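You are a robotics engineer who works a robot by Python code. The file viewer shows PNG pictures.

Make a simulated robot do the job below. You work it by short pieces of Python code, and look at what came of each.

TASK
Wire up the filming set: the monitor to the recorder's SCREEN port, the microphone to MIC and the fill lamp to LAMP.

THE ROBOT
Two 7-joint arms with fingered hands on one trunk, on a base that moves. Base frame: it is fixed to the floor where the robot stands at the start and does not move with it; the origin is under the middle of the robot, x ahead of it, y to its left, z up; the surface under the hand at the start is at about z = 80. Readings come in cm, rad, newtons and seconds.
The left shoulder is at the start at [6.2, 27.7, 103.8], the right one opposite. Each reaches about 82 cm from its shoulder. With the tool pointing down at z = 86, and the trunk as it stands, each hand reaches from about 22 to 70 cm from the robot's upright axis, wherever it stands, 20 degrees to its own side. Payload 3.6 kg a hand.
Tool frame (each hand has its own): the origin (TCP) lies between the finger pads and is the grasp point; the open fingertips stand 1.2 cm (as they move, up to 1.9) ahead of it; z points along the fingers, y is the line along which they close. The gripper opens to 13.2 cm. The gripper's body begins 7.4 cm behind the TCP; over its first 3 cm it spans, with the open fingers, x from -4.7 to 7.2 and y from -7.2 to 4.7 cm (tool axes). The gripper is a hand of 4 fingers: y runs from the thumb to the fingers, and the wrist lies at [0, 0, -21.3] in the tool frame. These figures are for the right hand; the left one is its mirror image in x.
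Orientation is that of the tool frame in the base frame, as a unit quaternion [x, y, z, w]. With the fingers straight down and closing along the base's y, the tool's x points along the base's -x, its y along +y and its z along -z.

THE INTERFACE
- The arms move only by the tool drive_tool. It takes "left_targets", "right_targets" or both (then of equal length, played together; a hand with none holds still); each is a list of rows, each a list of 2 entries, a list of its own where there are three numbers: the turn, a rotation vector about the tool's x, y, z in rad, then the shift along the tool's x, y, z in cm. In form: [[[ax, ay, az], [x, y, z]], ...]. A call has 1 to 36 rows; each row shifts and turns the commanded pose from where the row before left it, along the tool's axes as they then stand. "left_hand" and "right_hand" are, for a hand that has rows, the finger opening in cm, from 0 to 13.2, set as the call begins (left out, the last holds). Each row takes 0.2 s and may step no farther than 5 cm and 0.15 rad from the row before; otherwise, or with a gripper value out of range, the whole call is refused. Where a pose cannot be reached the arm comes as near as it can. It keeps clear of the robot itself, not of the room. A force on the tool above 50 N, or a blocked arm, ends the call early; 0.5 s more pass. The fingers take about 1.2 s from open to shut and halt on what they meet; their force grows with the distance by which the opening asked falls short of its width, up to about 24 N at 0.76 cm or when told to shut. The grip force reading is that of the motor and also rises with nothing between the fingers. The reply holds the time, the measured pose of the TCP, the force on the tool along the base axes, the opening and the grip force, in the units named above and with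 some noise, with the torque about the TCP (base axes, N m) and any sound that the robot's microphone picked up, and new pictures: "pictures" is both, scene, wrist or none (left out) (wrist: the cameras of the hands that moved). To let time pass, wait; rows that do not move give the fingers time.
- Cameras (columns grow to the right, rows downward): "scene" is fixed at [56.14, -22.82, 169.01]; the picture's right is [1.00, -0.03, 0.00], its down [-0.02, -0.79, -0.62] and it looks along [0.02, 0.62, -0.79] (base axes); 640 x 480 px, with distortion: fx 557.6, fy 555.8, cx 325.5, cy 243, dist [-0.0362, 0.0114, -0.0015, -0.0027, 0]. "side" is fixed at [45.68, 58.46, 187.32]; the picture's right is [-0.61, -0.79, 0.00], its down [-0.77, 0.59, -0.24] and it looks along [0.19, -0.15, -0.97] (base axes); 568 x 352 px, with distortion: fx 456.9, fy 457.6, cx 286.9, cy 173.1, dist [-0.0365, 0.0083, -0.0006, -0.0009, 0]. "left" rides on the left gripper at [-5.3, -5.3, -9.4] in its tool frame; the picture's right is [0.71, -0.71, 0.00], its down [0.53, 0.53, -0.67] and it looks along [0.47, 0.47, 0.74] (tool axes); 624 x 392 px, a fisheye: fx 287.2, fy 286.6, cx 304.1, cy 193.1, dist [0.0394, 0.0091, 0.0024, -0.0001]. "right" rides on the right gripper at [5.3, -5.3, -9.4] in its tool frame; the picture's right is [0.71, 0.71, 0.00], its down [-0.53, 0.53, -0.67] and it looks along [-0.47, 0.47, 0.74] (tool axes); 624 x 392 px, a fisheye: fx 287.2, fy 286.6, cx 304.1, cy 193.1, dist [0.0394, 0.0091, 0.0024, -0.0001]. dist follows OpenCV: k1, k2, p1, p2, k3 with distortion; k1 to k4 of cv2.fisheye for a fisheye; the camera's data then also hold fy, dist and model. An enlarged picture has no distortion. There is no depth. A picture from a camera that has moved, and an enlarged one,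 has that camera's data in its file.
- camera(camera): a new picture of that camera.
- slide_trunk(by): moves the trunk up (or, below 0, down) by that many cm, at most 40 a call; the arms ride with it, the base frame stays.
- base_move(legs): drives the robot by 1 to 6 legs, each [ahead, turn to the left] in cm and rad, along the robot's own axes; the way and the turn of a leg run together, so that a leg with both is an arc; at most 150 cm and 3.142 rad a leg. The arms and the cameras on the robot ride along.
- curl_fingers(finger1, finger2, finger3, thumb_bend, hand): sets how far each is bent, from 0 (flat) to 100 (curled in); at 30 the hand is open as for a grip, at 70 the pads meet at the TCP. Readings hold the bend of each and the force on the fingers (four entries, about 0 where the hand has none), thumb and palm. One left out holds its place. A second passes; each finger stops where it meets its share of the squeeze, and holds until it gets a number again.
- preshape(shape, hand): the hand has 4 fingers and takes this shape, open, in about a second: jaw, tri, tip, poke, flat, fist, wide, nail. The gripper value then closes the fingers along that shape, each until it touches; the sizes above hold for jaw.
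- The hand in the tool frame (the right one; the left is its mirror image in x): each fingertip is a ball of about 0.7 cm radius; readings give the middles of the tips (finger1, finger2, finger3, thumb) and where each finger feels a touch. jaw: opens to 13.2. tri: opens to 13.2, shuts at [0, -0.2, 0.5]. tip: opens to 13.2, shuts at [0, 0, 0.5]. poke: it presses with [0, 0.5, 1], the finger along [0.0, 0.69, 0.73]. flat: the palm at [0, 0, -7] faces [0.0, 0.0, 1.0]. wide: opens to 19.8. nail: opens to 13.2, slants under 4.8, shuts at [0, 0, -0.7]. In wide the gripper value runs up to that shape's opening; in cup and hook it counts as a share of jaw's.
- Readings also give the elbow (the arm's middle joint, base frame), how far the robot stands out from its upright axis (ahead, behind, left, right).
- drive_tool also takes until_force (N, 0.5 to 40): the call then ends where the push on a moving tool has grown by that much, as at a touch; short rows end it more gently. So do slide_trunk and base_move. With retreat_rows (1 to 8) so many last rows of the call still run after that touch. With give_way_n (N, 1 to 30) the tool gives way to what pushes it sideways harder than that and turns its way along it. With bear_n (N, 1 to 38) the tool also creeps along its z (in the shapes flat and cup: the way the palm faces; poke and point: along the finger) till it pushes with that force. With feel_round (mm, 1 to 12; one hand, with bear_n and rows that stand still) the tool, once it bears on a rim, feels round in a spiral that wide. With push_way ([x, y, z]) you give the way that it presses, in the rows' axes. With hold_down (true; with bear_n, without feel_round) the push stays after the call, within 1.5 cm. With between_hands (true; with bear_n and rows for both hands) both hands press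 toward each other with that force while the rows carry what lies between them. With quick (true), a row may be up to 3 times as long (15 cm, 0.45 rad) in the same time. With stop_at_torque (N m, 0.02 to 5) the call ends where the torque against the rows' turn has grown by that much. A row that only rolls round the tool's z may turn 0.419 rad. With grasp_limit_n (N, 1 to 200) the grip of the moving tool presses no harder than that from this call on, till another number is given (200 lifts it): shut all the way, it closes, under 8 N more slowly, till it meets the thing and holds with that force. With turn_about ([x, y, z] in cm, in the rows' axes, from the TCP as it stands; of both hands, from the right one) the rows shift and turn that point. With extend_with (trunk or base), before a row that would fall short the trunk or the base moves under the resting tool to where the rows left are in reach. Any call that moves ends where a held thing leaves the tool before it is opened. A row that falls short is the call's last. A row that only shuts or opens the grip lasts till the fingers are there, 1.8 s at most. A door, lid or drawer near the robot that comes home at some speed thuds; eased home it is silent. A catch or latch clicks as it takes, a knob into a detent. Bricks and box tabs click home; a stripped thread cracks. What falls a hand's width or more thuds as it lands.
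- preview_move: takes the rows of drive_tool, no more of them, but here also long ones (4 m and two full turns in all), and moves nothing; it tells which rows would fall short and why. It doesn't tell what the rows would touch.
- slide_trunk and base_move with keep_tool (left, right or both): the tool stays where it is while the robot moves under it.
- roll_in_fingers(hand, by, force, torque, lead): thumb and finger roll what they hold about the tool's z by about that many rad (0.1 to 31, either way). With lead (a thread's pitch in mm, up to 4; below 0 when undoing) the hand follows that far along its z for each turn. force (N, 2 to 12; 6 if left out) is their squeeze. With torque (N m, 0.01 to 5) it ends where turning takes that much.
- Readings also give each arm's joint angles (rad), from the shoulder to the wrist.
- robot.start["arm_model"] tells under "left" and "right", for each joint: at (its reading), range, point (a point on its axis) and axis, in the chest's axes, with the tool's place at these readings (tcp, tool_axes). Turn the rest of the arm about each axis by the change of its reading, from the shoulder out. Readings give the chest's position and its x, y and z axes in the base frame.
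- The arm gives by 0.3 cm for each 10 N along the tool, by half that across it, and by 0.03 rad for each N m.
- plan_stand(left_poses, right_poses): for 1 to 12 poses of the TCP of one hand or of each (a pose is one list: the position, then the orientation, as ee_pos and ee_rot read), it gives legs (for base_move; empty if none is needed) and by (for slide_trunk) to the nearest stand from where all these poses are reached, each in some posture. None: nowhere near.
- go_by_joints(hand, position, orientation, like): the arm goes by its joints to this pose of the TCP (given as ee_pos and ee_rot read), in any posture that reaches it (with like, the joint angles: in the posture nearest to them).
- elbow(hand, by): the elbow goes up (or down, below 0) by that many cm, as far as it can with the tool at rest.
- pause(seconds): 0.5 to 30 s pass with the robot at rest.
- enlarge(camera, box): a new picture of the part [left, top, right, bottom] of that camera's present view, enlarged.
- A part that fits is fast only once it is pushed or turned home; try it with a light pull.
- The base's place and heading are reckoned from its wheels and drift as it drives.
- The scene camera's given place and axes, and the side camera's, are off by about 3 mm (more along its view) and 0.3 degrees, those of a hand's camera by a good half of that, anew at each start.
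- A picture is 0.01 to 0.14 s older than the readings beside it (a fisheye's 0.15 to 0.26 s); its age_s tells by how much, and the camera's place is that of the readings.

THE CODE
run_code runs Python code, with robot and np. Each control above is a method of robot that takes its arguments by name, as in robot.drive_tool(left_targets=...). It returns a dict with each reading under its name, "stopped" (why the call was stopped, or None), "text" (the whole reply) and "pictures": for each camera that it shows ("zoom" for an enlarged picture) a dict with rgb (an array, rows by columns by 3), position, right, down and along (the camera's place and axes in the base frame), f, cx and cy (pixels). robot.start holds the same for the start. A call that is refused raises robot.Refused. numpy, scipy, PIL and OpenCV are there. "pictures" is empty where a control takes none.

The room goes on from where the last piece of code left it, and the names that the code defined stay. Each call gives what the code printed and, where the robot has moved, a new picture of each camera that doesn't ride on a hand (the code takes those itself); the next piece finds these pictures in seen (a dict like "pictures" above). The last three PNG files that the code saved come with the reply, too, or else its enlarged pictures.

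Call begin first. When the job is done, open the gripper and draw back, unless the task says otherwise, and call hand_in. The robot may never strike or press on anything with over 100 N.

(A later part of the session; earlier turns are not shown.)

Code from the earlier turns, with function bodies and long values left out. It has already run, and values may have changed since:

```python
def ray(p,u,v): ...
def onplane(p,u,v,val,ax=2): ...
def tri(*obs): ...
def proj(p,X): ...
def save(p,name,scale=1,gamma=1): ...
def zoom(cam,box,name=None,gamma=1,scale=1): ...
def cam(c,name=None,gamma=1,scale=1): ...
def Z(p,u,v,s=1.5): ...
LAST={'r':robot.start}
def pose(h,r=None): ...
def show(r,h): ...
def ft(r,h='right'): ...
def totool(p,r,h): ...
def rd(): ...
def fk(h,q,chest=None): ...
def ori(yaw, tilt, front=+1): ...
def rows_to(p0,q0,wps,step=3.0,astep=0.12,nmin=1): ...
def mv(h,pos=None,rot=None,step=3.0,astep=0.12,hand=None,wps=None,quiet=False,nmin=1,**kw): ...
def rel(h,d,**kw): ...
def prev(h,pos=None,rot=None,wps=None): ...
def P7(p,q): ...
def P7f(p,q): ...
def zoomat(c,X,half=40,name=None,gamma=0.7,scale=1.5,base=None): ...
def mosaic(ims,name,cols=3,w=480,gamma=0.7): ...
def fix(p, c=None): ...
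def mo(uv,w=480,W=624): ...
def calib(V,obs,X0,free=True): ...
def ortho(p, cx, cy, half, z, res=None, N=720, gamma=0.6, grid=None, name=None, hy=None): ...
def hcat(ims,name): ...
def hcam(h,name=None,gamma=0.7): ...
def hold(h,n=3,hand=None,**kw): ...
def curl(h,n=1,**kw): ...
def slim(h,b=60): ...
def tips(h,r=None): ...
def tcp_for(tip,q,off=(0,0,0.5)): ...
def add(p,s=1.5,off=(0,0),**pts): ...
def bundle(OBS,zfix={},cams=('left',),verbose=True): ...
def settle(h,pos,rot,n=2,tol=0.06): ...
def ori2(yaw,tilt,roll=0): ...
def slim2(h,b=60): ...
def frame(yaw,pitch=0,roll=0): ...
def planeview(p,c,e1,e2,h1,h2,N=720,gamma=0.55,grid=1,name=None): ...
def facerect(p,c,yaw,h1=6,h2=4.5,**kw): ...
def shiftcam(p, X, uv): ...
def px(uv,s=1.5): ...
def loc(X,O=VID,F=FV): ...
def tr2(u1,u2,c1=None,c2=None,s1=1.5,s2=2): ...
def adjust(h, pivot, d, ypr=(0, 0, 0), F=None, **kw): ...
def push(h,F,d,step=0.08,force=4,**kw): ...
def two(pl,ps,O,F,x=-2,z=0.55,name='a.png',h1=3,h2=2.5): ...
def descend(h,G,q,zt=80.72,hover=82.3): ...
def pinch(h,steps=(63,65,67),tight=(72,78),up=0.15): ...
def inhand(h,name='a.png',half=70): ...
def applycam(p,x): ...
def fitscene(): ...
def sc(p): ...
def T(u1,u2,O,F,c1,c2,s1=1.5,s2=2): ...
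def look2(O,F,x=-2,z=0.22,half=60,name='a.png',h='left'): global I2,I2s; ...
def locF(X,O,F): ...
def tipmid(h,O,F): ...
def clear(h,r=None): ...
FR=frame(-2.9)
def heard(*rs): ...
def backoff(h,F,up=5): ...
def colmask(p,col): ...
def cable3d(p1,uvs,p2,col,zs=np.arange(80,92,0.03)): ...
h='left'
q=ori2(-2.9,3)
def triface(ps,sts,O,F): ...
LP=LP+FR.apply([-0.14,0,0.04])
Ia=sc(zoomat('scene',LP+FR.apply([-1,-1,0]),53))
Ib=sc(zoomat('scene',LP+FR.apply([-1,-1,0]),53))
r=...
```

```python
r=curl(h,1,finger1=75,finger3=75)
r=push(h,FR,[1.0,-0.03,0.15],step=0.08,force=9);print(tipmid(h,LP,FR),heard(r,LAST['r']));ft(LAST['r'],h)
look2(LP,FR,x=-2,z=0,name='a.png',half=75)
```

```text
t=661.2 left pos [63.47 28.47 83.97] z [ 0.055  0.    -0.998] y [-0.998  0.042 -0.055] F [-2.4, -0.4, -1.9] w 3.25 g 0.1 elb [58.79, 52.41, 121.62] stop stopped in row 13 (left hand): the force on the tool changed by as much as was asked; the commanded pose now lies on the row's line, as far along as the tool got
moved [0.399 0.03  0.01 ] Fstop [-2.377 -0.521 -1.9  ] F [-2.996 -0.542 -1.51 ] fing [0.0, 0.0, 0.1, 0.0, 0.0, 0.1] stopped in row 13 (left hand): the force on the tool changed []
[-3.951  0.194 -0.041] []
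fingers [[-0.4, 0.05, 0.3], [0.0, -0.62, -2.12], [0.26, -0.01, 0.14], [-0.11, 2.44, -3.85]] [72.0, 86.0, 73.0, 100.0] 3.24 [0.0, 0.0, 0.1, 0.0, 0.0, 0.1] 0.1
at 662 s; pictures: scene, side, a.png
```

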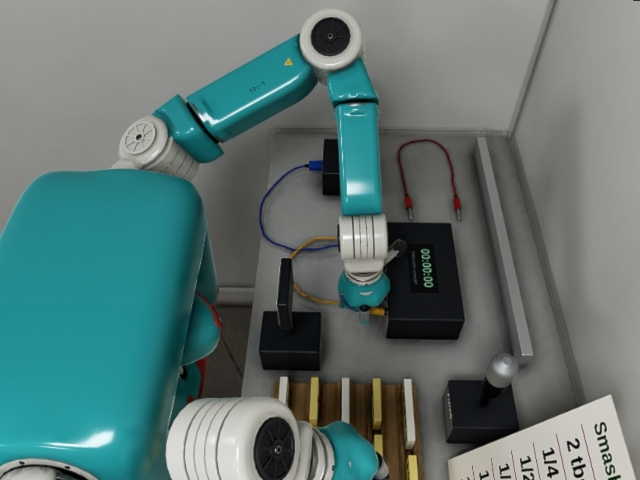

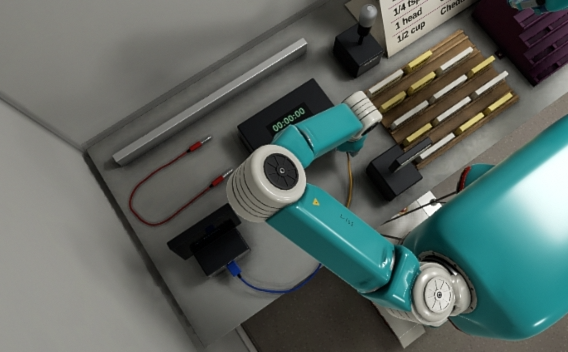

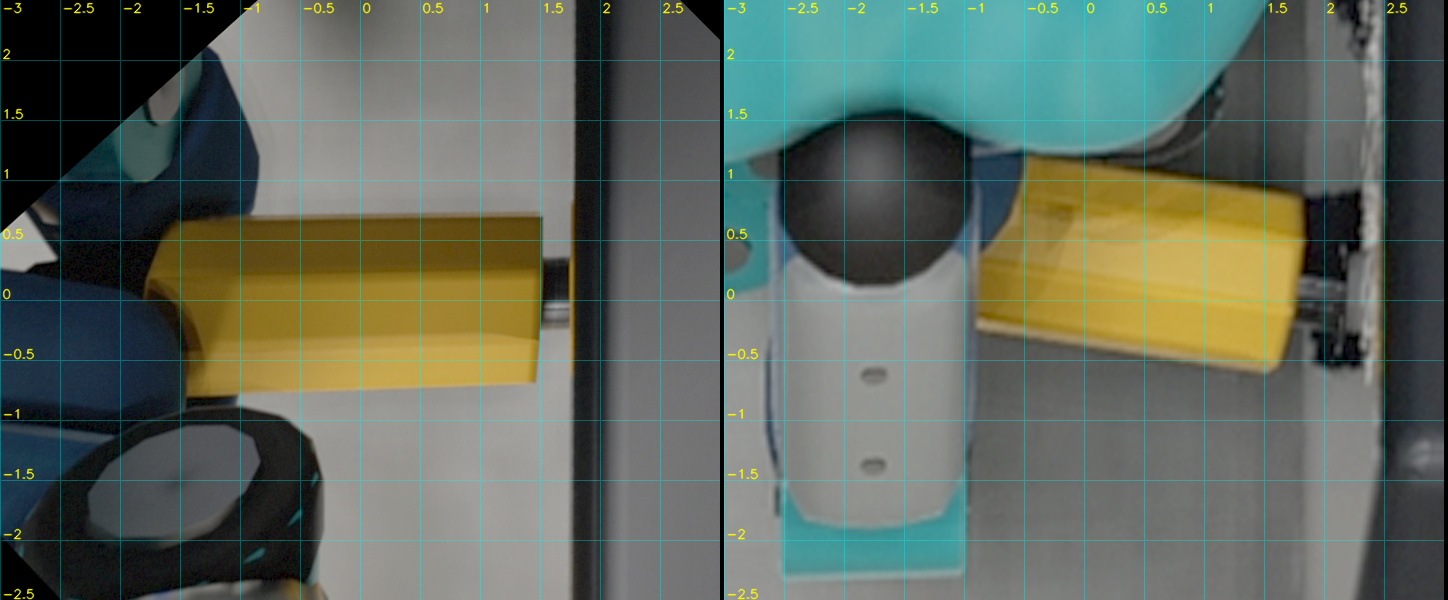

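```python
r=push(h,FR,[-0.08,-0.17,-0.62],step=0.1,force=12);print(tipmid(h,LP,FR),heard(r,LAST['r']));ft(LAST['r'],h)
look2(LP,FR,x=-2,z=0,name='a.png',half=75)
```

```text
moved [ 0.183 -0.051 -0.49 ] Fstop [-2.851 -1.046 -0.2  ] F [-2.255  0.046 -0.34 ] fing [0.1, 0.0, 0.0, 0.1, 0.0, 0.0]  []
[-3.737  0.158 -0.439] []
fingers [[-0.35, 0.03, 0.17], [0.0, -0.62, -2.12], [0.18, -0.06, 0.09], [-0.11, 2.44, -3.85]] [72.0, 86.0, 73.0, 100.0] 3.24 [0.1, 0.0, 0.0, 0.1, 0.0, 0.0] 0.0
at 664 s; pictures: scene, side, a.png
```

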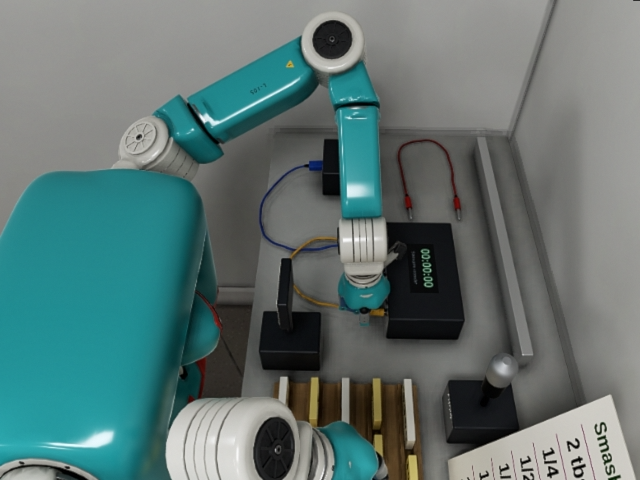

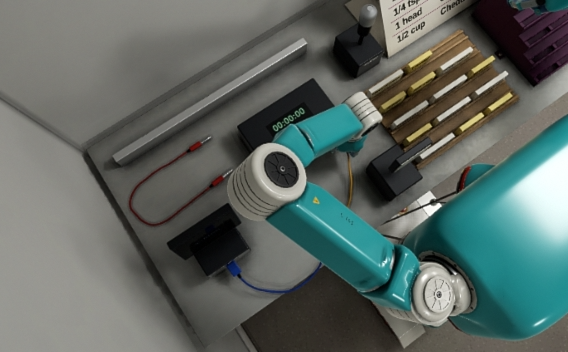

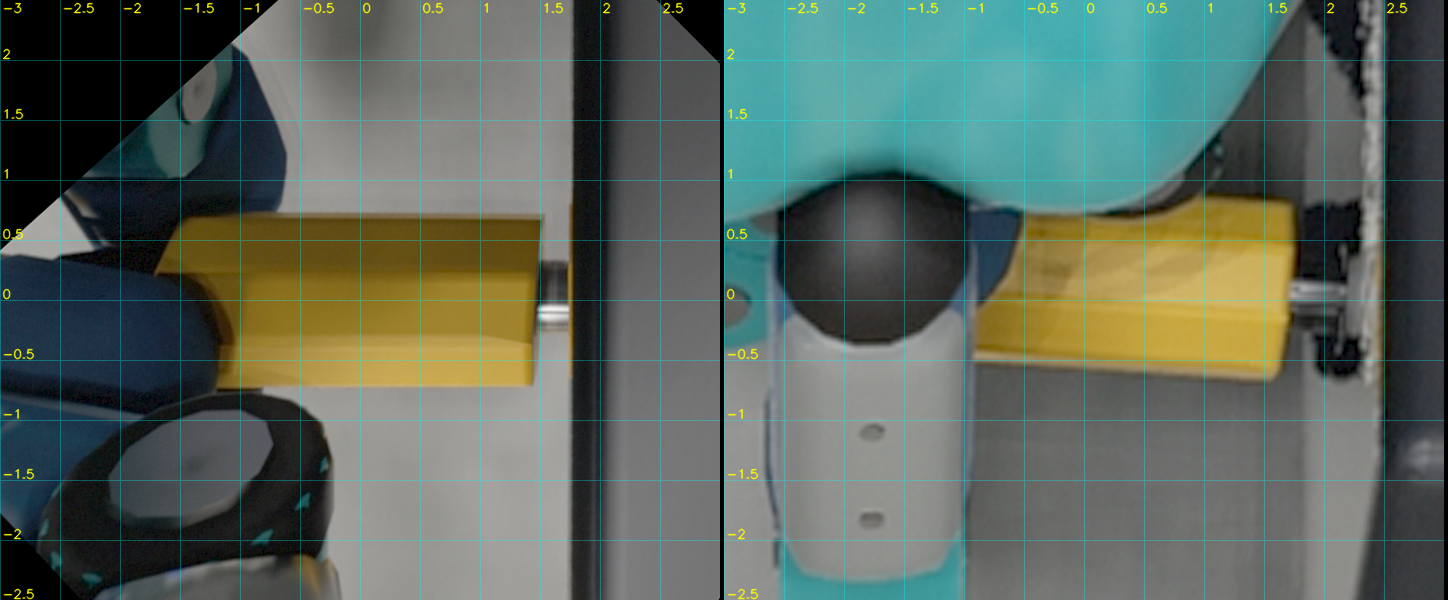

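```python
r=push(h,FR,[0.0,-0.1,-0.2],step=0.1,force=12)
r=push(h,FR,[0.8,0,0],step=0.08,force=9);print(tipmid(h,LP,FR),heard(r,LAST['r']));ft(LAST['r'],h)
look2(LP,FR,x=-2,z=0,name='a.png',half=75)
```

```text
moved [-0.014 -0.111 -0.3  ] Fstop [-1.258 -0.865  0.4  ] F [-1.336 -0.108 -0.11 ] fing [0.0, 0.0, 0.0, 0.0, 0.1, 0.0]  []
t=668.6 left pos [63.85 28.25 83.21] z [ 0.048  0.002 -0.999] y [-0.998  0.047 -0.048] F [-3.1, 0.6, -1.0] w 3.24 g 0.0 elb [59.11, 52.24, 120.62] stop stopped in row 10 (left hand): the force on the tool changed by as much as was asked; the commanded pose now lies on the row's line, as far along as the tool got
moved [ 0.192 -0.04   0.   ] Fstop [-3.126  0.442 -1.   ] F [-3.591  0.719 -0.65 ] fing [0.0, 0.0, 0.0, 0.0, 0.0, 0.1] stopped in row 10 (left hand): the force on the tool changed []
[-3.531  0.023 -0.787] []
fingers [[-0.38, -0.02, 0.27], [-0.02, -0.61, -2.11], [0.18, -0.06, 0.09], [-0.11, 2.44, -3.85]] [72.0, 86.0, 73.0, 100.0] 3.24 [0.0, 0.0, 0.0, 0.0, 0.0, 0.1] 0.1
at 669 s; pictures: scene, side, a.png
```

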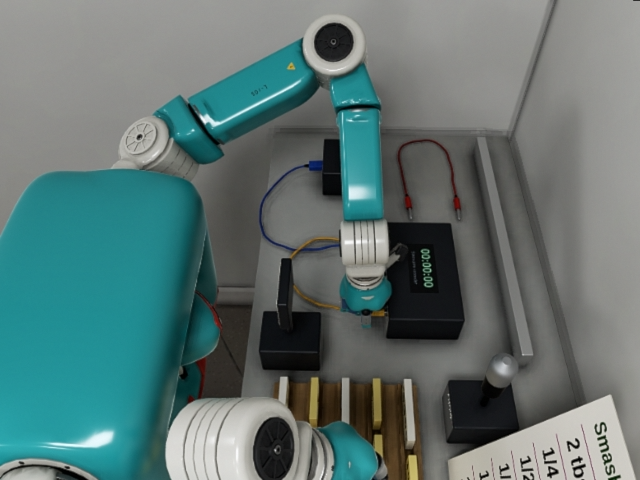

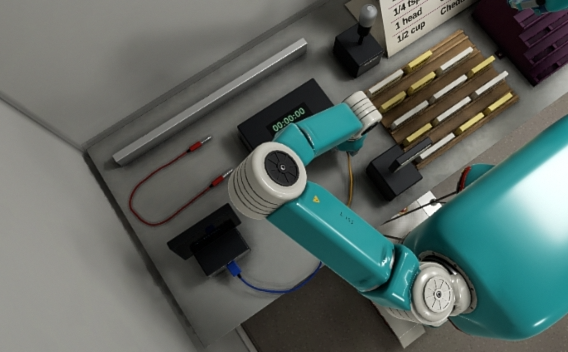

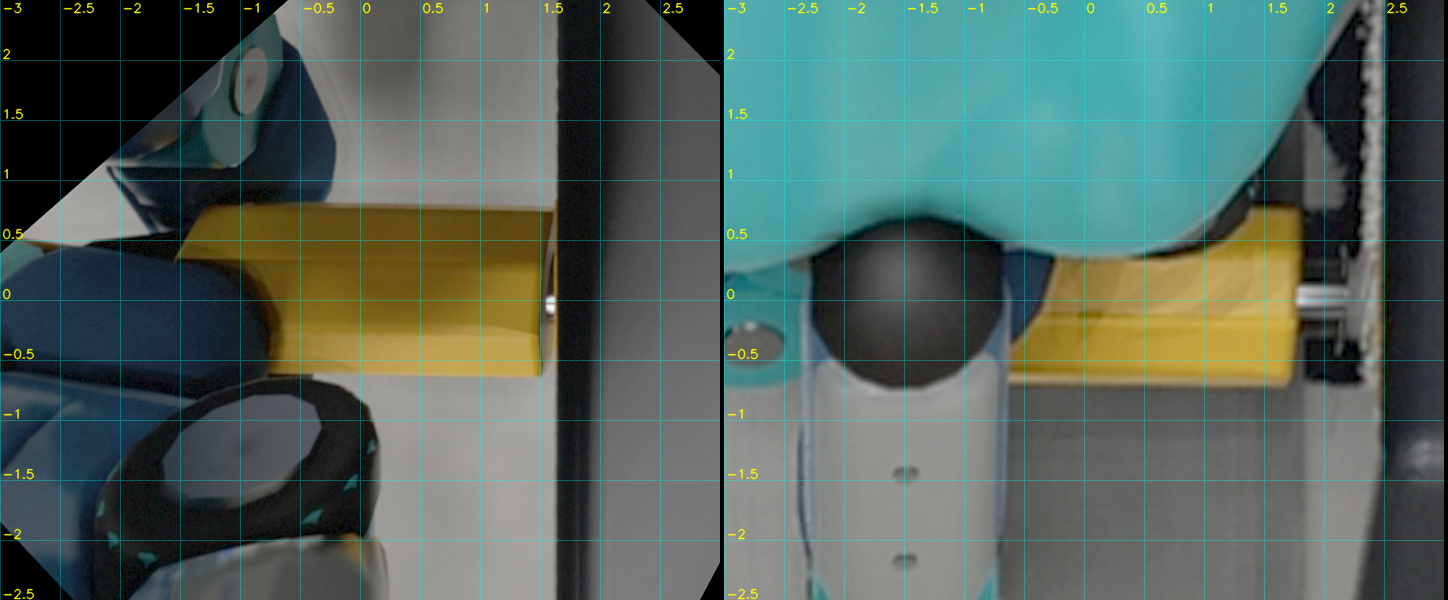

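```python
R0=sc(zoomat('scene',[74,27,84],53))
r=push(h,FR,[0.95,0,0.05],step=0.08,force=14);print(tipmid(h,LP,FR),heard(r,LAST['r']));ft(LAST['r'],h)
look2(LP,FR,x=-2,z=0,name='a.png',half=75)
R1=sc(zoomat('scene',[74,27,84],53))
hcat([ortho(R0,74,26,8,86.7,hy=4),ortho(R1,74,26,8,86.7,hy=4)],'b.png')
```

```text
moved [0.772 0.169 0.03 ] Fstop [-9.183 -0.565 -0.8  ] F [-8.796 -0.095  0.   ] fing [6.4, 0.0, 4.3, 0.0, 0.1, 0.0]  []
[-2.789  0.292 -0.874] []
fingers [[-0.58, 0.0, 0.42], [0.0, -0.53, -2.19], [0.18, -0.01, 0.17], [-0.02, 2.4, -3.88]] [71.0, 87.0, 73.0, 100.0] 3.44 [6.4, 0.0, 4.3, 0.0, 0.1, 0.0] 5.8
at 672 s; pictures: scene, side, a.png, b.png
```

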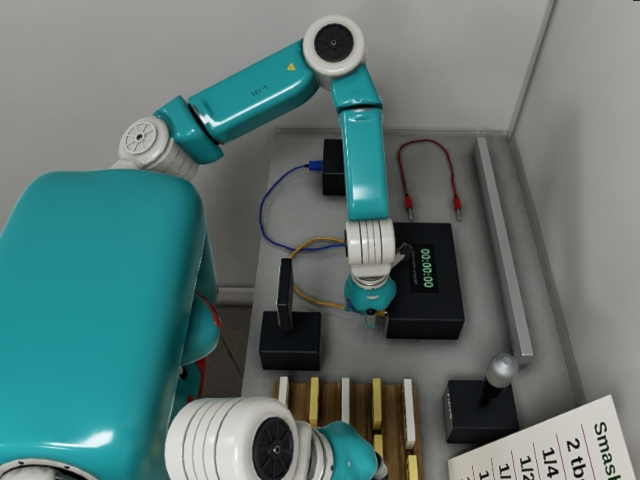

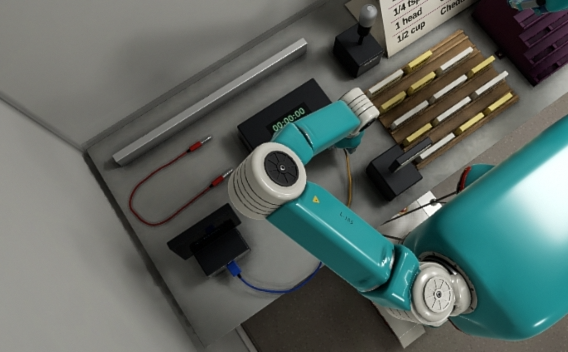

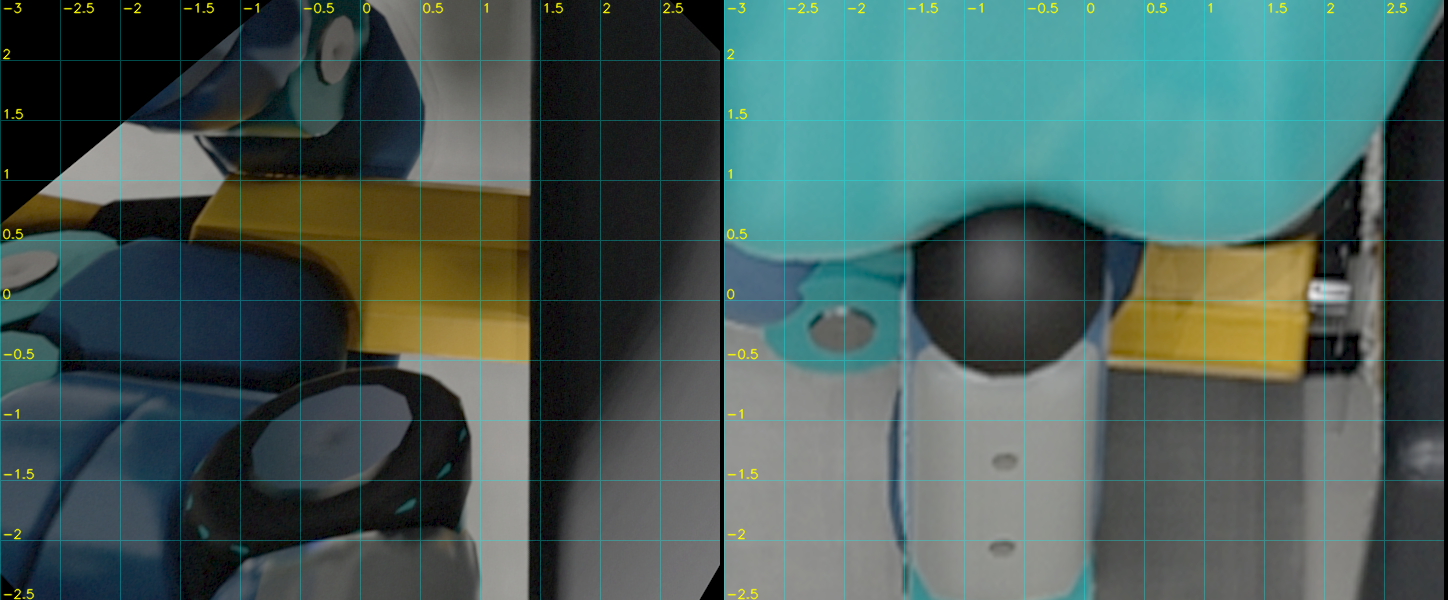

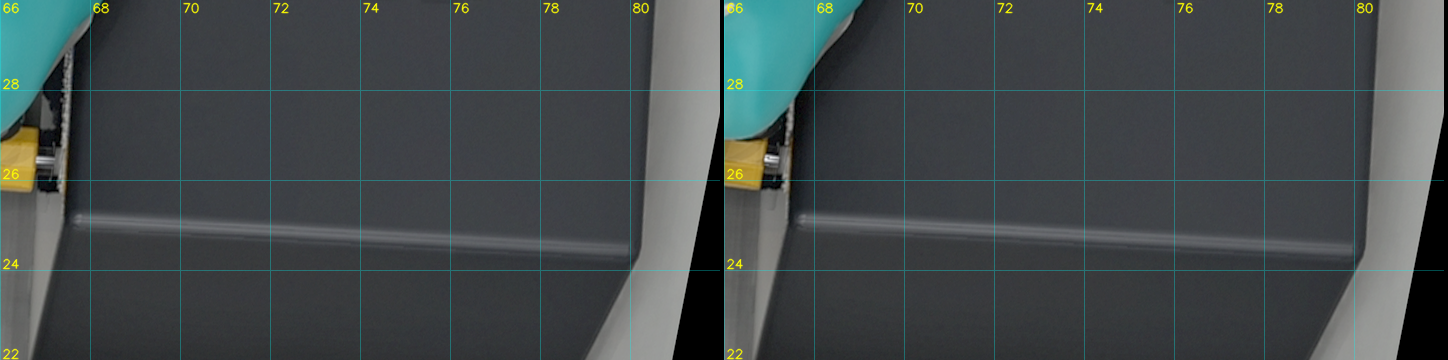

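```python
r=curl(h,1,finger1=66,finger3=66);r=curl(h,1,finger1=63,finger3=63);print(heard(r))
r=mv(h,tcp_for(LP+FR.apply([-4.0,0.1,-0.3]),q),q,step=0.25,until_force=2,quiet=True)
settle(h,tcp_for(LP+FR.apply([-4.0,0.05,0.0]),q),q);print(tipmid(h,LP,FR))
look2(LP,FR,x=-2.5,z=0,name='a.png',half=75)
for b in (67,69,71):
    r=curl(h,1,finger1=b,finger3=b);print(b,r[h+'_fingertips'][0],r[h+'_fingertips'][2],r[h+'_finger forces'],r[h+'_contact_force'])
rd();print(tipmid(h,LP,FR),FR.inv().apply(LAST['r'][h+'_mean force']))
look2(LP,FR,x=-2.5,z=0,name='b.png',half=75)
```

```text
[]
t=675.8 left pos [64.68 28.18 83.45] z [ 0.064 -0.    -0.998] y [-0.997  0.047 -0.064] F [-1.5, 0.2, -0.2] w 3.61 g 1.2 elb [59.26, 51.95, 120.71] stop stopped in row 1 (left hand): the force on the tool changed by as much as was asked; the commanded pose now lies on the row's line, as far along as the tool got
t=678.3 left pos [63.32 28.19 84.27] z [ 0.048 -0.01  -0.999] y [-0.997  0.052 -0.048] F [0.7, -0.8, -0.1] w 3.79 g 0.1 elb [58.92, 52.58, 121.1] stop None
[-4.036 -0.148 -0.073]
67 [-1.06, 0.0, 0.37] [1.17, 0.02, 0.44] [0.5, 0.0, 0.0, 0.1, 0.0, 0.1] [-0.9, 0.5, 0.1]
69 [-1.24, 0.06, 0.58] [0.56, -0.05, 0.44] [0.9, 0.0, 0.8, 0.1, 0.1, 0.0] [0.1, 0.3, -0.1]
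71 [-0.92, 0.06, 0.56] [0.58, -0.03, 0.45] [4.4, 0.1, 5.1, 0.0, 0.0, 0.1] [-1.5, -0.5, 0.5]
[-4.032  0.003 -0.065] [-1.649 -0.064  0.02 ]
at 683 s; pictures: scene, side, a.png, b.png
```

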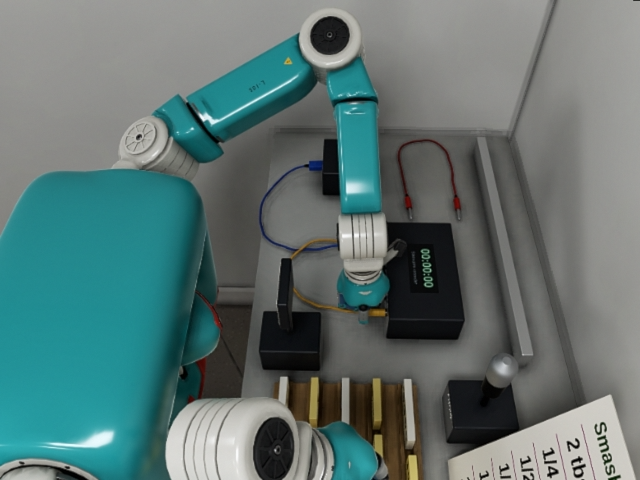

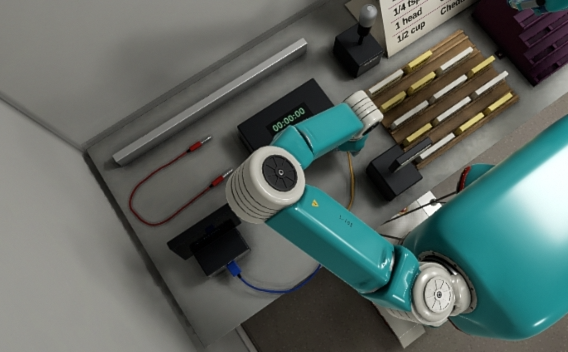

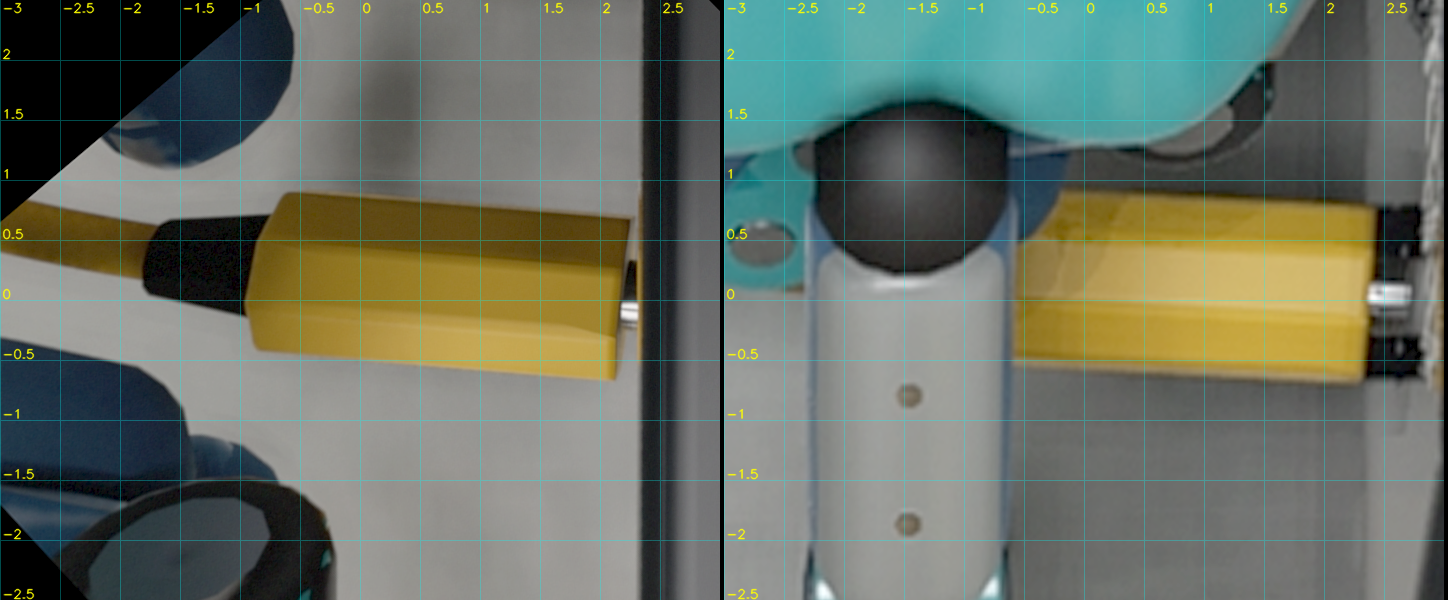

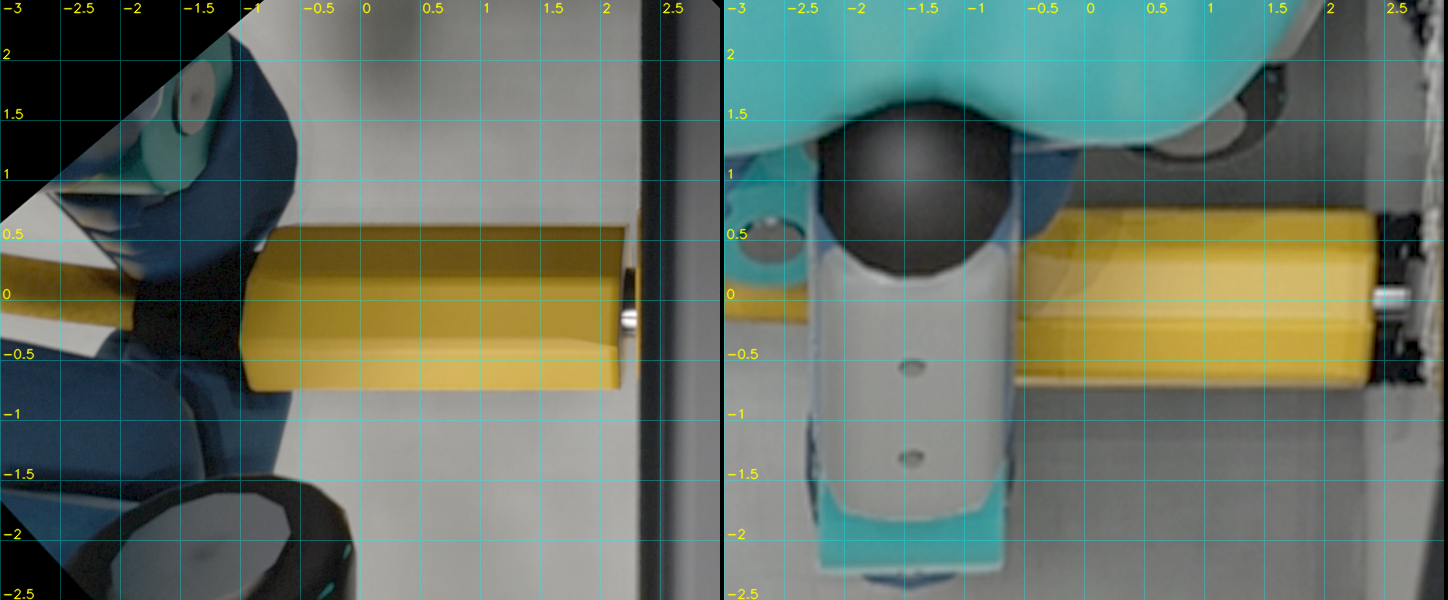

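```python
r=push(h,FR,[0.9,0,0.03],step=0.08,force=15);print(tipmid(h,LP,FR),heard(r,LAST['r']));ft(LAST['r'],h)
look2(LP,FR,x=-2,z=0,name='a.png',half=75)
R1=sc(zoomat('scene',[74,27,84],53))
hcat([ortho(R0,74,26,8,86.7,hy=4),ortho(R1,74,26,8,86.7,hy=4)],'b.png')
```

```text
moved [ 0.608  0.261 -0.09 ] Fstop [-9.039  0.543 -3.7  ] F [-8.218  1.146 -1.9  ] fing [8.8, 0.0, 1.4, 0.1, 0.1, 0.0]  []
[-3.419 -0.124 -0.083] []
fingers [[-0.38, 0.0, 0.33], [0.05, -0.58, -2.27], [0.84, -0.04, 0.6], [-0.1, 2.23, -3.8]] [72.0, 87.0, 69.0, 100.0] 3.33 [8.8, 0.0, 1.4, 0.1, 0.1, 0.0] 5.8
at 686 s; pictures: scene, side, a.png, b.png
```

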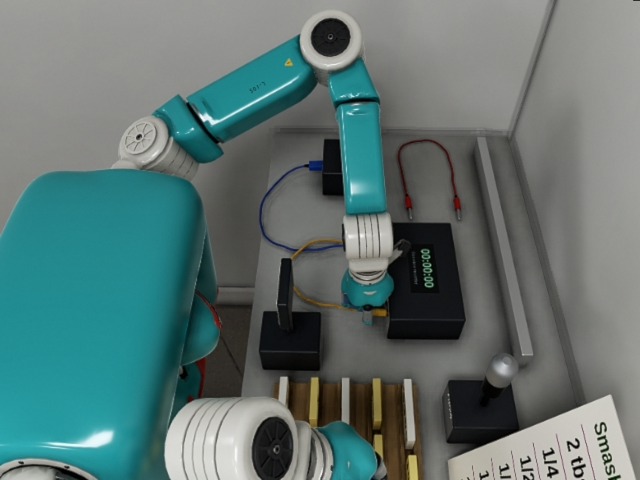

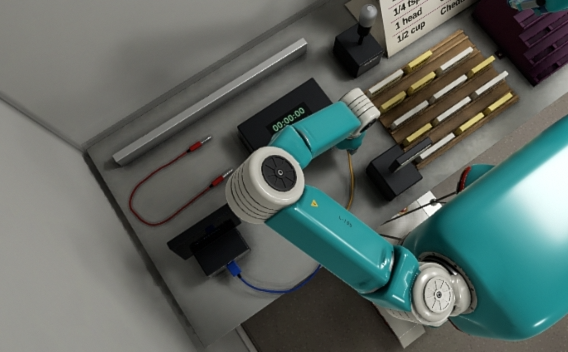

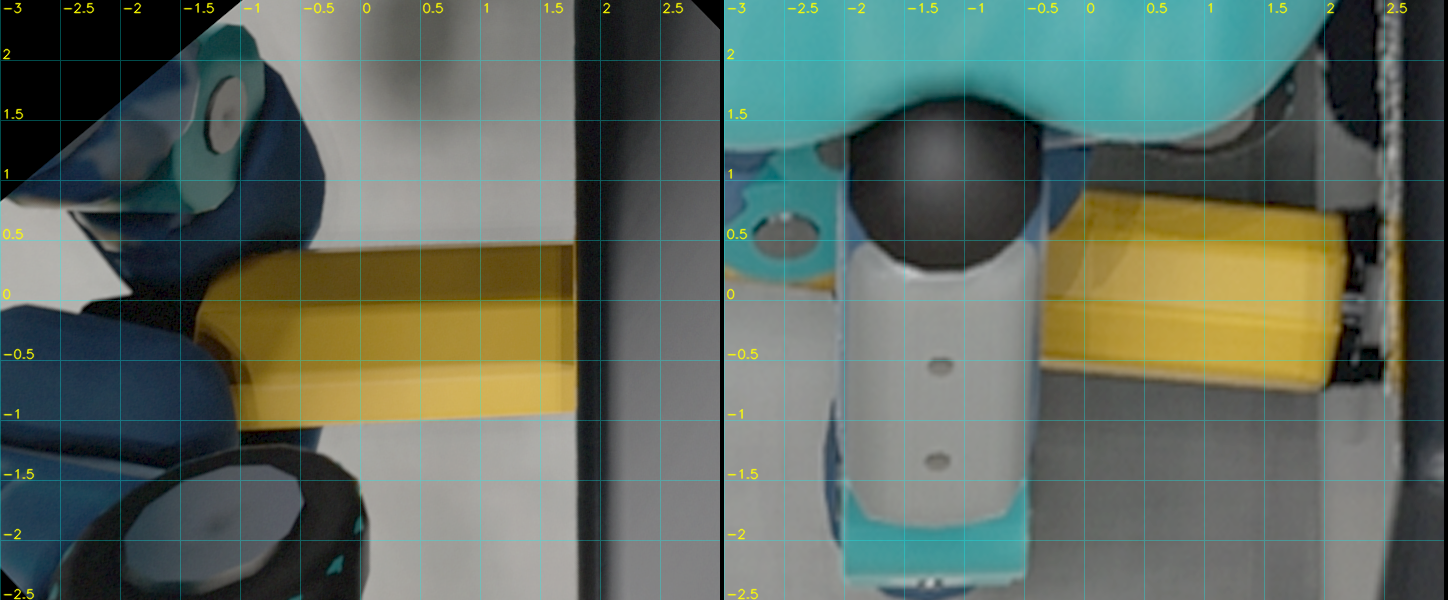

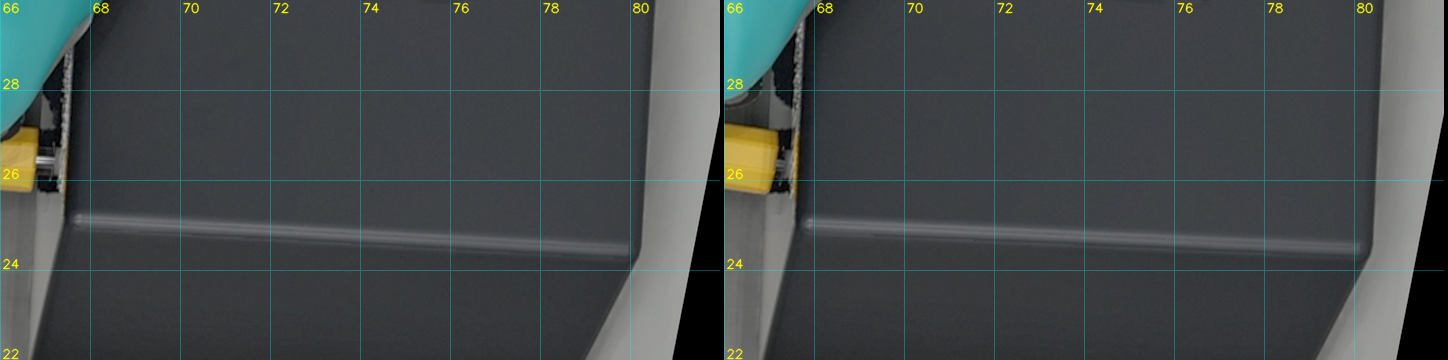

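```python
r=push(h,FR,[-0.55,0,0],step=0.15,force=40)
r=curl(h,2,finger1=63,finger3=63);rd();print(tipmid(h,LP,FR))
qr=ori2(70,30)
WR=[([66,8,114],ori2(40,32)),([71,18,108],ori2(60,32)),([76.5,26,98],qr),([77,27.2,88.2],qr)]
prev('right',wps=WR)
look2(LP,FR,x=-2,z=0,name='a.png',half=75)
```

```text
t=687.8 left pos [63.9  28.33 84.16] z [ 0.049 -0.011 -0.999] y [-0.997  0.052 -0.05 ] F [-0.5, -0.1, -1.0] w 3.51 g 1.6 elb [59.0, 52.76, 121.07] stop stopped in row 4 (left hand): the held thing left the tool; the commanded pose is now the measured one
moved [-0.065 -0.093 -0.06 ] Fstop [-0.494 -0.125 -1.   ] F [-0.261 -1.375 -0.83 ] fing [1.5, 0.0, 2.6, 0.0, 0.0, 0.0] stopped in row 4 (left hand): the held thing left the tool;  []
[-3.504  0.082 -0.275]
every row is in reach
right fingertips at the last pose, as now bent (base frame): [[77.8, 27.1, 87.7], [76.9, 26.6, 90.4], [76.5, 27.6, 87.7], [75.7, 23.4, 90.3]]
at 691 s; pictures: scene, side, a.png
```

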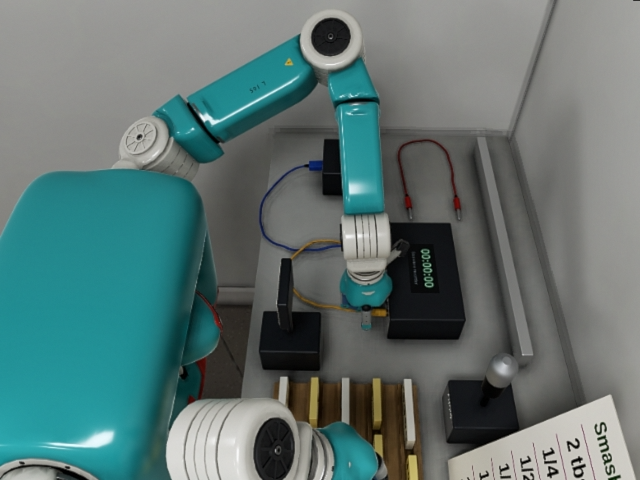

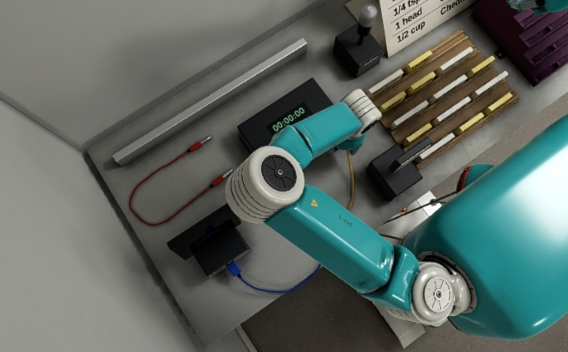

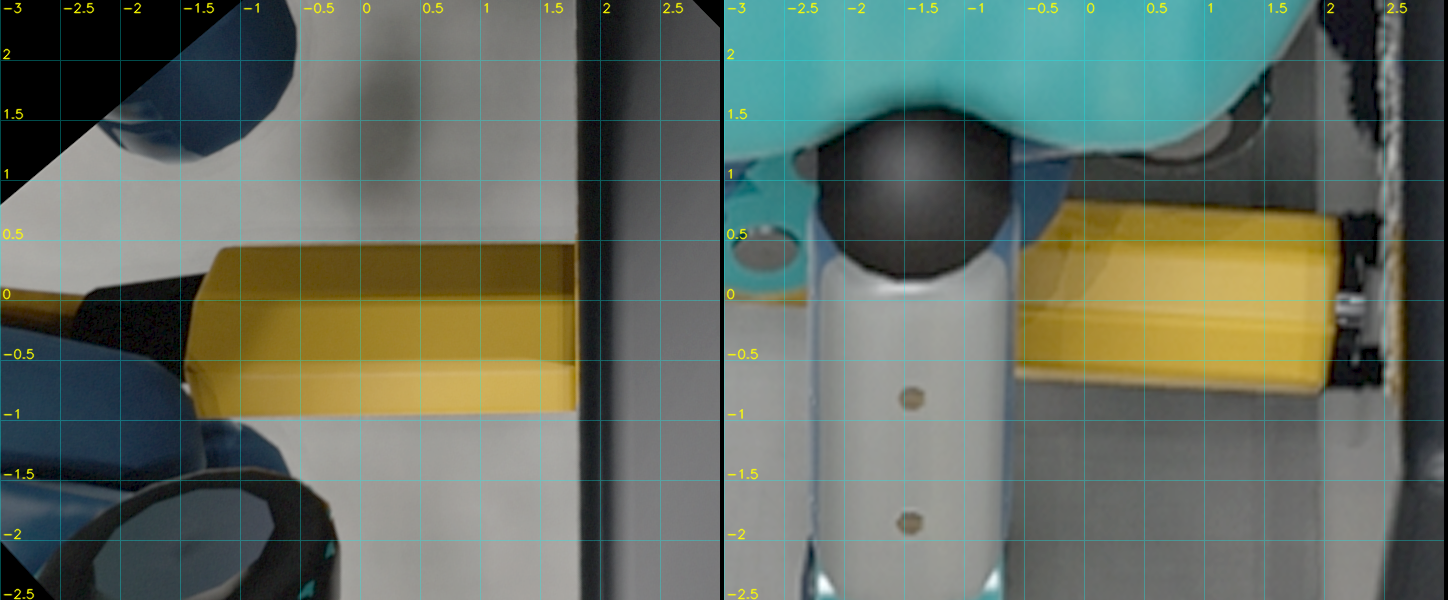

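```python
for w in WR[:3]:
    r=mv('right',*w,step=1.5,until_force=5);clear('right')
    if r['stopped']: break
show(LAST['r'],'left');cam('scene','a.png',0.7,1.5)
```

```text
t=698.3 right pos [ 66.04   8.   113.97] z [ 0.407  0.334 -0.85 ] y [-0.652 -0.545 -0.527] F [-1.0, 0.0, 0.4] w 3.5 g 0.0 elb [55.69, -25.71, 120.69] stop None
   clear []
t=703.8 right pos [ 70.9   18.1  108.18] z [ 0.263  0.461 -0.848] y [-0.427 -0.732 -0.531] F [0.3, 0.6, -0.1] w 3.52 g 0.1 elb [59.54, -18.01, 116.02] stop None
   clear ['upper-purple2:5.9', 'elbow-purple2:3.9']
t=709.9 right pos [76.44 26.05 97.87] z [ 0.174  0.472 -0.864] y [-0.288 -0.815 -0.503] F [-1.1, 0.7, 0.2] w 3.5 g 0.0 elb [60.35, -9.52, 110.55] stop None
   clear ['elbow-purple2:6.0', 'fore-sign:4.5']
t=709.9 left pos [63.81 28.28 84.26] z [ 0.051 -0.007 -0.999] y [-0.997  0.054 -0.051] F [-0.1, 0.8, -0.5] w 3.79 g 0.1 elb [59.08, 52.87, 121.03] stop None
at 710 s; pictures: scene, side, a.png
```

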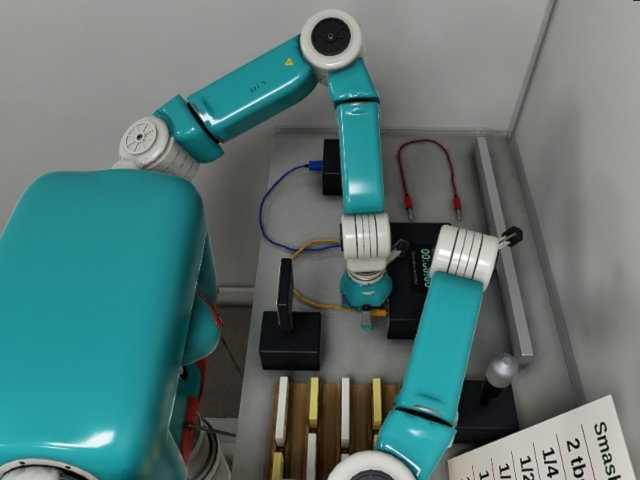

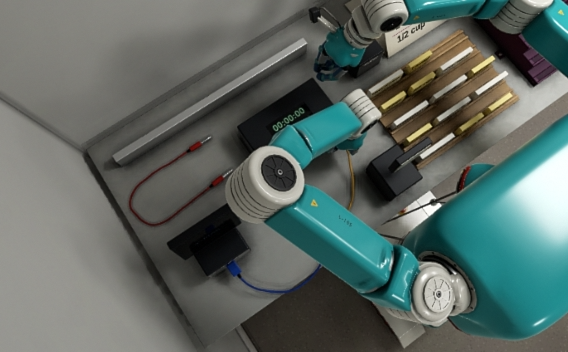

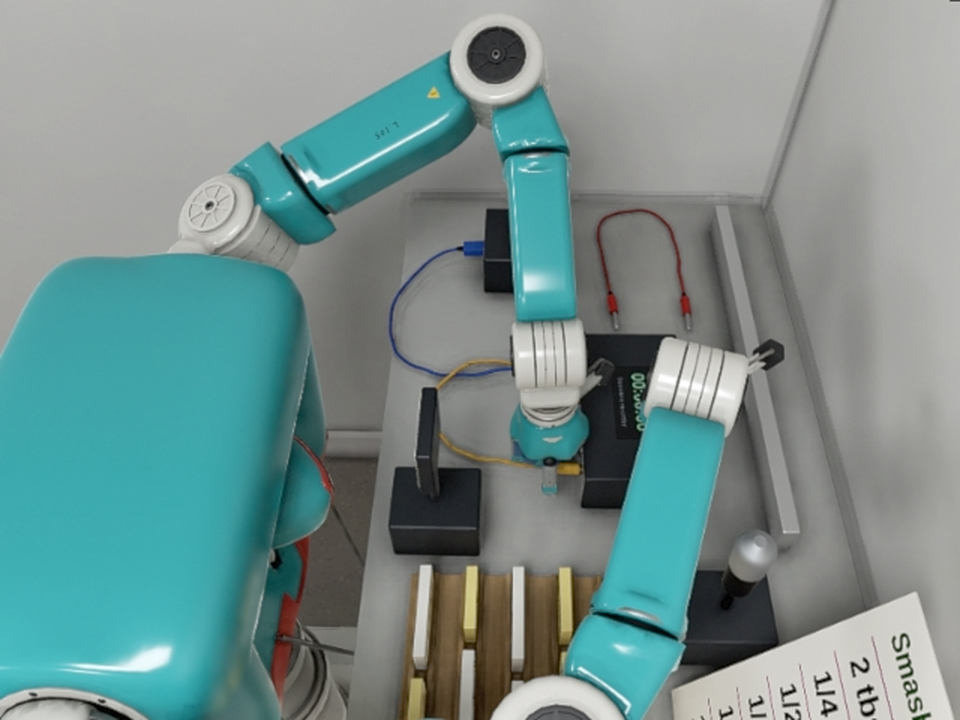

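```python
qr=ori2(70,26)
r=mv('right',[76.6,27.5,90],qr,step=0.8,until_force=4);clear('right')
r=mv('right',[76.6,27.5,87.6],qr,step=0.15,until_force=3);clear('right');print(tips('right'))
dn=list(map(float,pose('right')[1].inv().apply([0,0,-1])))
r=hold('right',8,bear_n=14,push_way=dn,hold_down=True);show(r,'right');r=rd();show(r,'right');show(r,'left');print(tipmid(h,LP,FR))
look2(LP,FR,x=-2,z=0,name='a.png',half=75)
```

```text
t=713.5 right pos [76.77 27.35 90.03] z [ 0.145  0.41  -0.901] y [-0.314 -0.844 -0.434] F [-1.1, -0.6, -0.6] w 3.5 g 0.1 elb [59.76, -6.73, 107.45] stop None
   clear ['fore-mic:5.8', 'fore-sign:4.4', 'wrist-mic:5.2', 'hand-mic:5.3']
t=717.0 right pos [76.65 27.41 88.39] z [ 0.154  0.41  -0.899] y [-0.31  -0.844 -0.438] F [1.3, -0.1, 1.5] w 3.53 g 1.0 elb [59.73, -6.7, 106.84] stop stopped in row 15 (right hand): the force on the tool changed by as much as was asked; the commanded pose now lies on the row's line, as far along as the tool got
   clear ['fore-mic:4.9', 'fore-sign:4.5', 'wrist-mic:4.2', 'hand-mic:4.9']
[[77.232 27.394 87.871]
 [76.439 26.944 90.578]
 [75.942 27.915 88.009]
 [75.362 23.767 90.679]]
t=719.0 right pos [76.69 27.41 88.34] z [ 0.155  0.418 -0.895] y [-0.3   -0.844 -0.446] F [-0.2, -3.4, 14.5] w 3.52 g 7.7 elb [59.82, -6.68, 106.36] stop None
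t=719.5 right pos [76.69 27.41 88.34] z [ 0.155  0.418 -0.895] y [-0.3   -0.844 -0.446] F [0.0, -3.3, 13.9] w 3.53 g 7.5 elb [59.82, -6.68, 106.36] stop None
t=719.5 left pos [63.72 28.33 84.32] z [ 0.051 -0.007 -0.999] y [-0.997  0.054 -0.051] F [0.5, -0.7, -0.4] w 3.78 g 0.0 elb [59.08, 52.87, 121.03] stop None
[-3.672  0.023 -0.125]
at 719 s; pictures: scene, side, a.png
```

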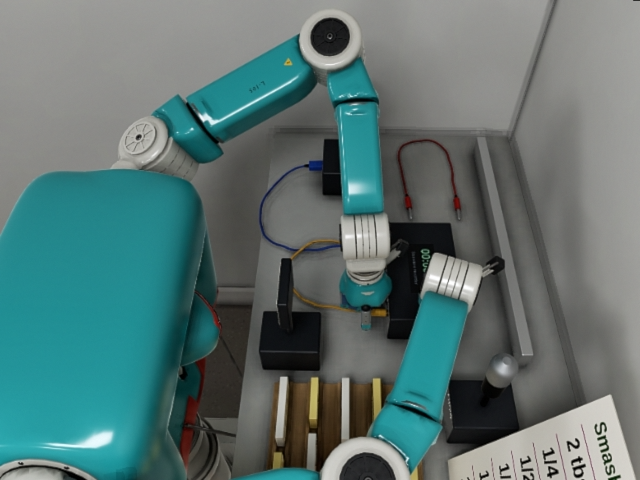

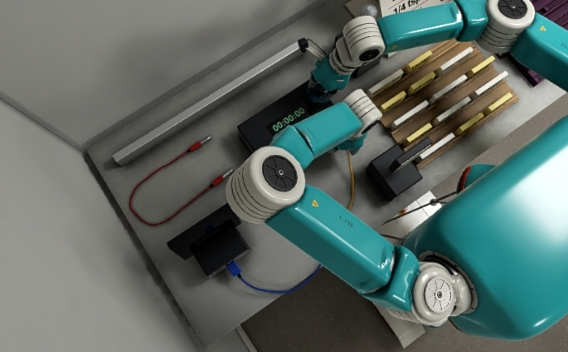

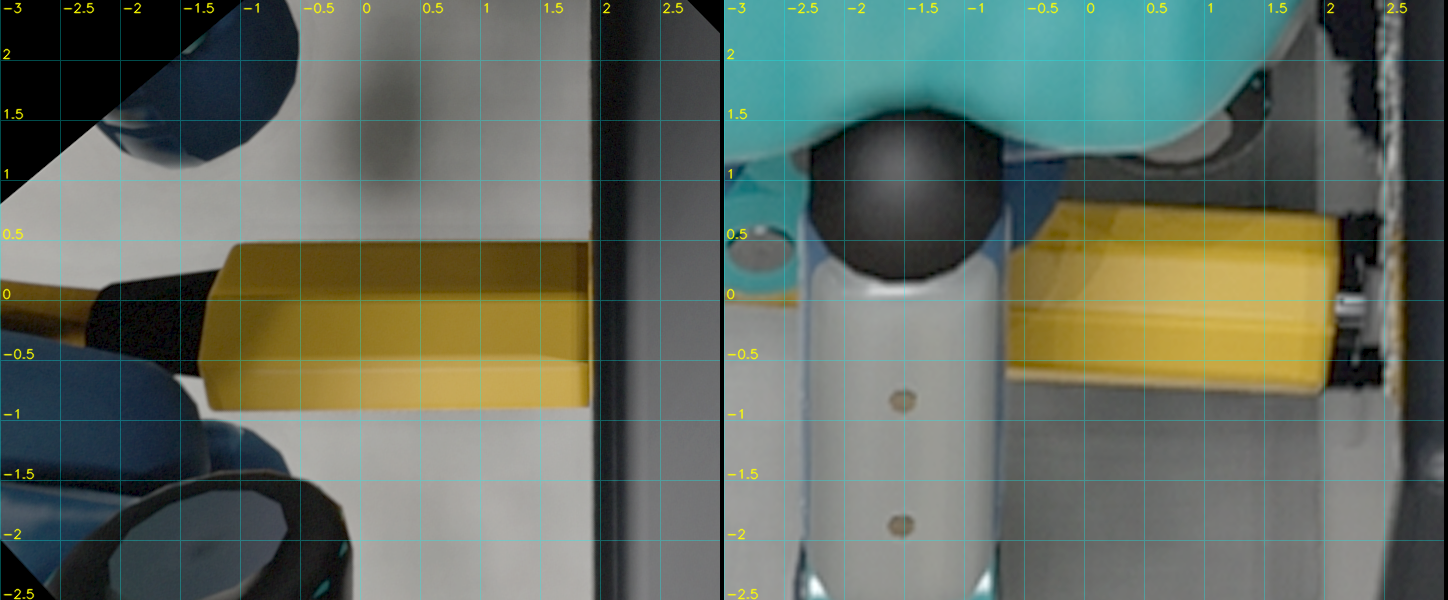

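```python
settle(h,tcp_for(LP+FR.apply([-3.75,-0.08,0.25]),q),q);print(tipmid(h,LP,FR))
for b in (67,69,71):
    r=curl(h,1,finger1=b,finger3=b);print(b,r[h+'_fingertips'][0],r[h+'_fingertips'][2],r[h+'_finger forces'],r[h+'_contact_force'])
rd();print(tipmid(h,LP,FR),FR.inv().apply(LAST['r'][h+'_mean force']))
look2(LP,FR,x=-2,z=0,name='a.png',half=75)
r=push(h,FR,[1.0,0,0.0],step=0.08,force=17);print(tipmid(h,LP,FR),heard(r,LAST['r']));ft(LAST['r'],h);show(LAST['r'],'right')
look2(LP,FR,x=-2,z=0,name='b.png',half=75)
```

```text
t=722.3 left pos [63.92 28.11 84.33] z [ 0.051  0.002 -0.999] y [-0.998  0.045 -0.051] F [0.6, -0.6, 0.3] w 3.79 g 0.1 elb [59.08, 52.12, 121.41] stop None
[-3.461 -0.181 -0.115]
67 [-1.16, 0.08, 0.66] [1.22, 0.02, 0.6] [0.1, 0.0, 0.0, 0.0, 0.0, 0.0] [-0.1, 0.3, -0.5]
69 [-0.81, 0.04, 0.34] [0.86, 0.0, 0.45] [1.4, 0.1, 0.9, 0.1, 0.0, 0.0] [-0.2, 0.9, 0.1]
71 [-0.52, 0.05, 0.52] [0.35, 0.01, 0.48] [3.7, 0.1, 3.7, 0.0, 0.0, 0.1] [-1.9, 0.4, 0.0]
[-3.647  0.016 -0.09 ] [-1.348  0.312 -0.71 ]
moved [ 0.951 -0.002  0.05 ] Fstop [-4.325  0.382  0.9  ] F [-4.122 -0.059  0.46 ] fing [3.6, 0.0, 4.8, 0.0, 0.0, 0.0]  []
[-2.678 -0.096  0.015] []
fingers [[-0.81, 0.01, 0.43], [-0.03, -0.62, -2.3], [0.86, 0.01, 0.46], [-0.04, 2.29, -3.81]] [69.0, 87.0, 69.0, 100.0] 3.52 [3.6, 0.0, 4.8, 0.0, 0.0, 0.0] 4.2
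t=729.6 right pos [76.68 27.42 88.34] z [ 0.156  0.419 -0.894] y [-0.299 -0.843 -0.447] F [-0.5, -1.9, 13.8] w 3.53 g 7.8 elb [59.82, -6.68, 106.36] stop None
at 730 s; pictures: scene, side, a.png, b.png
```

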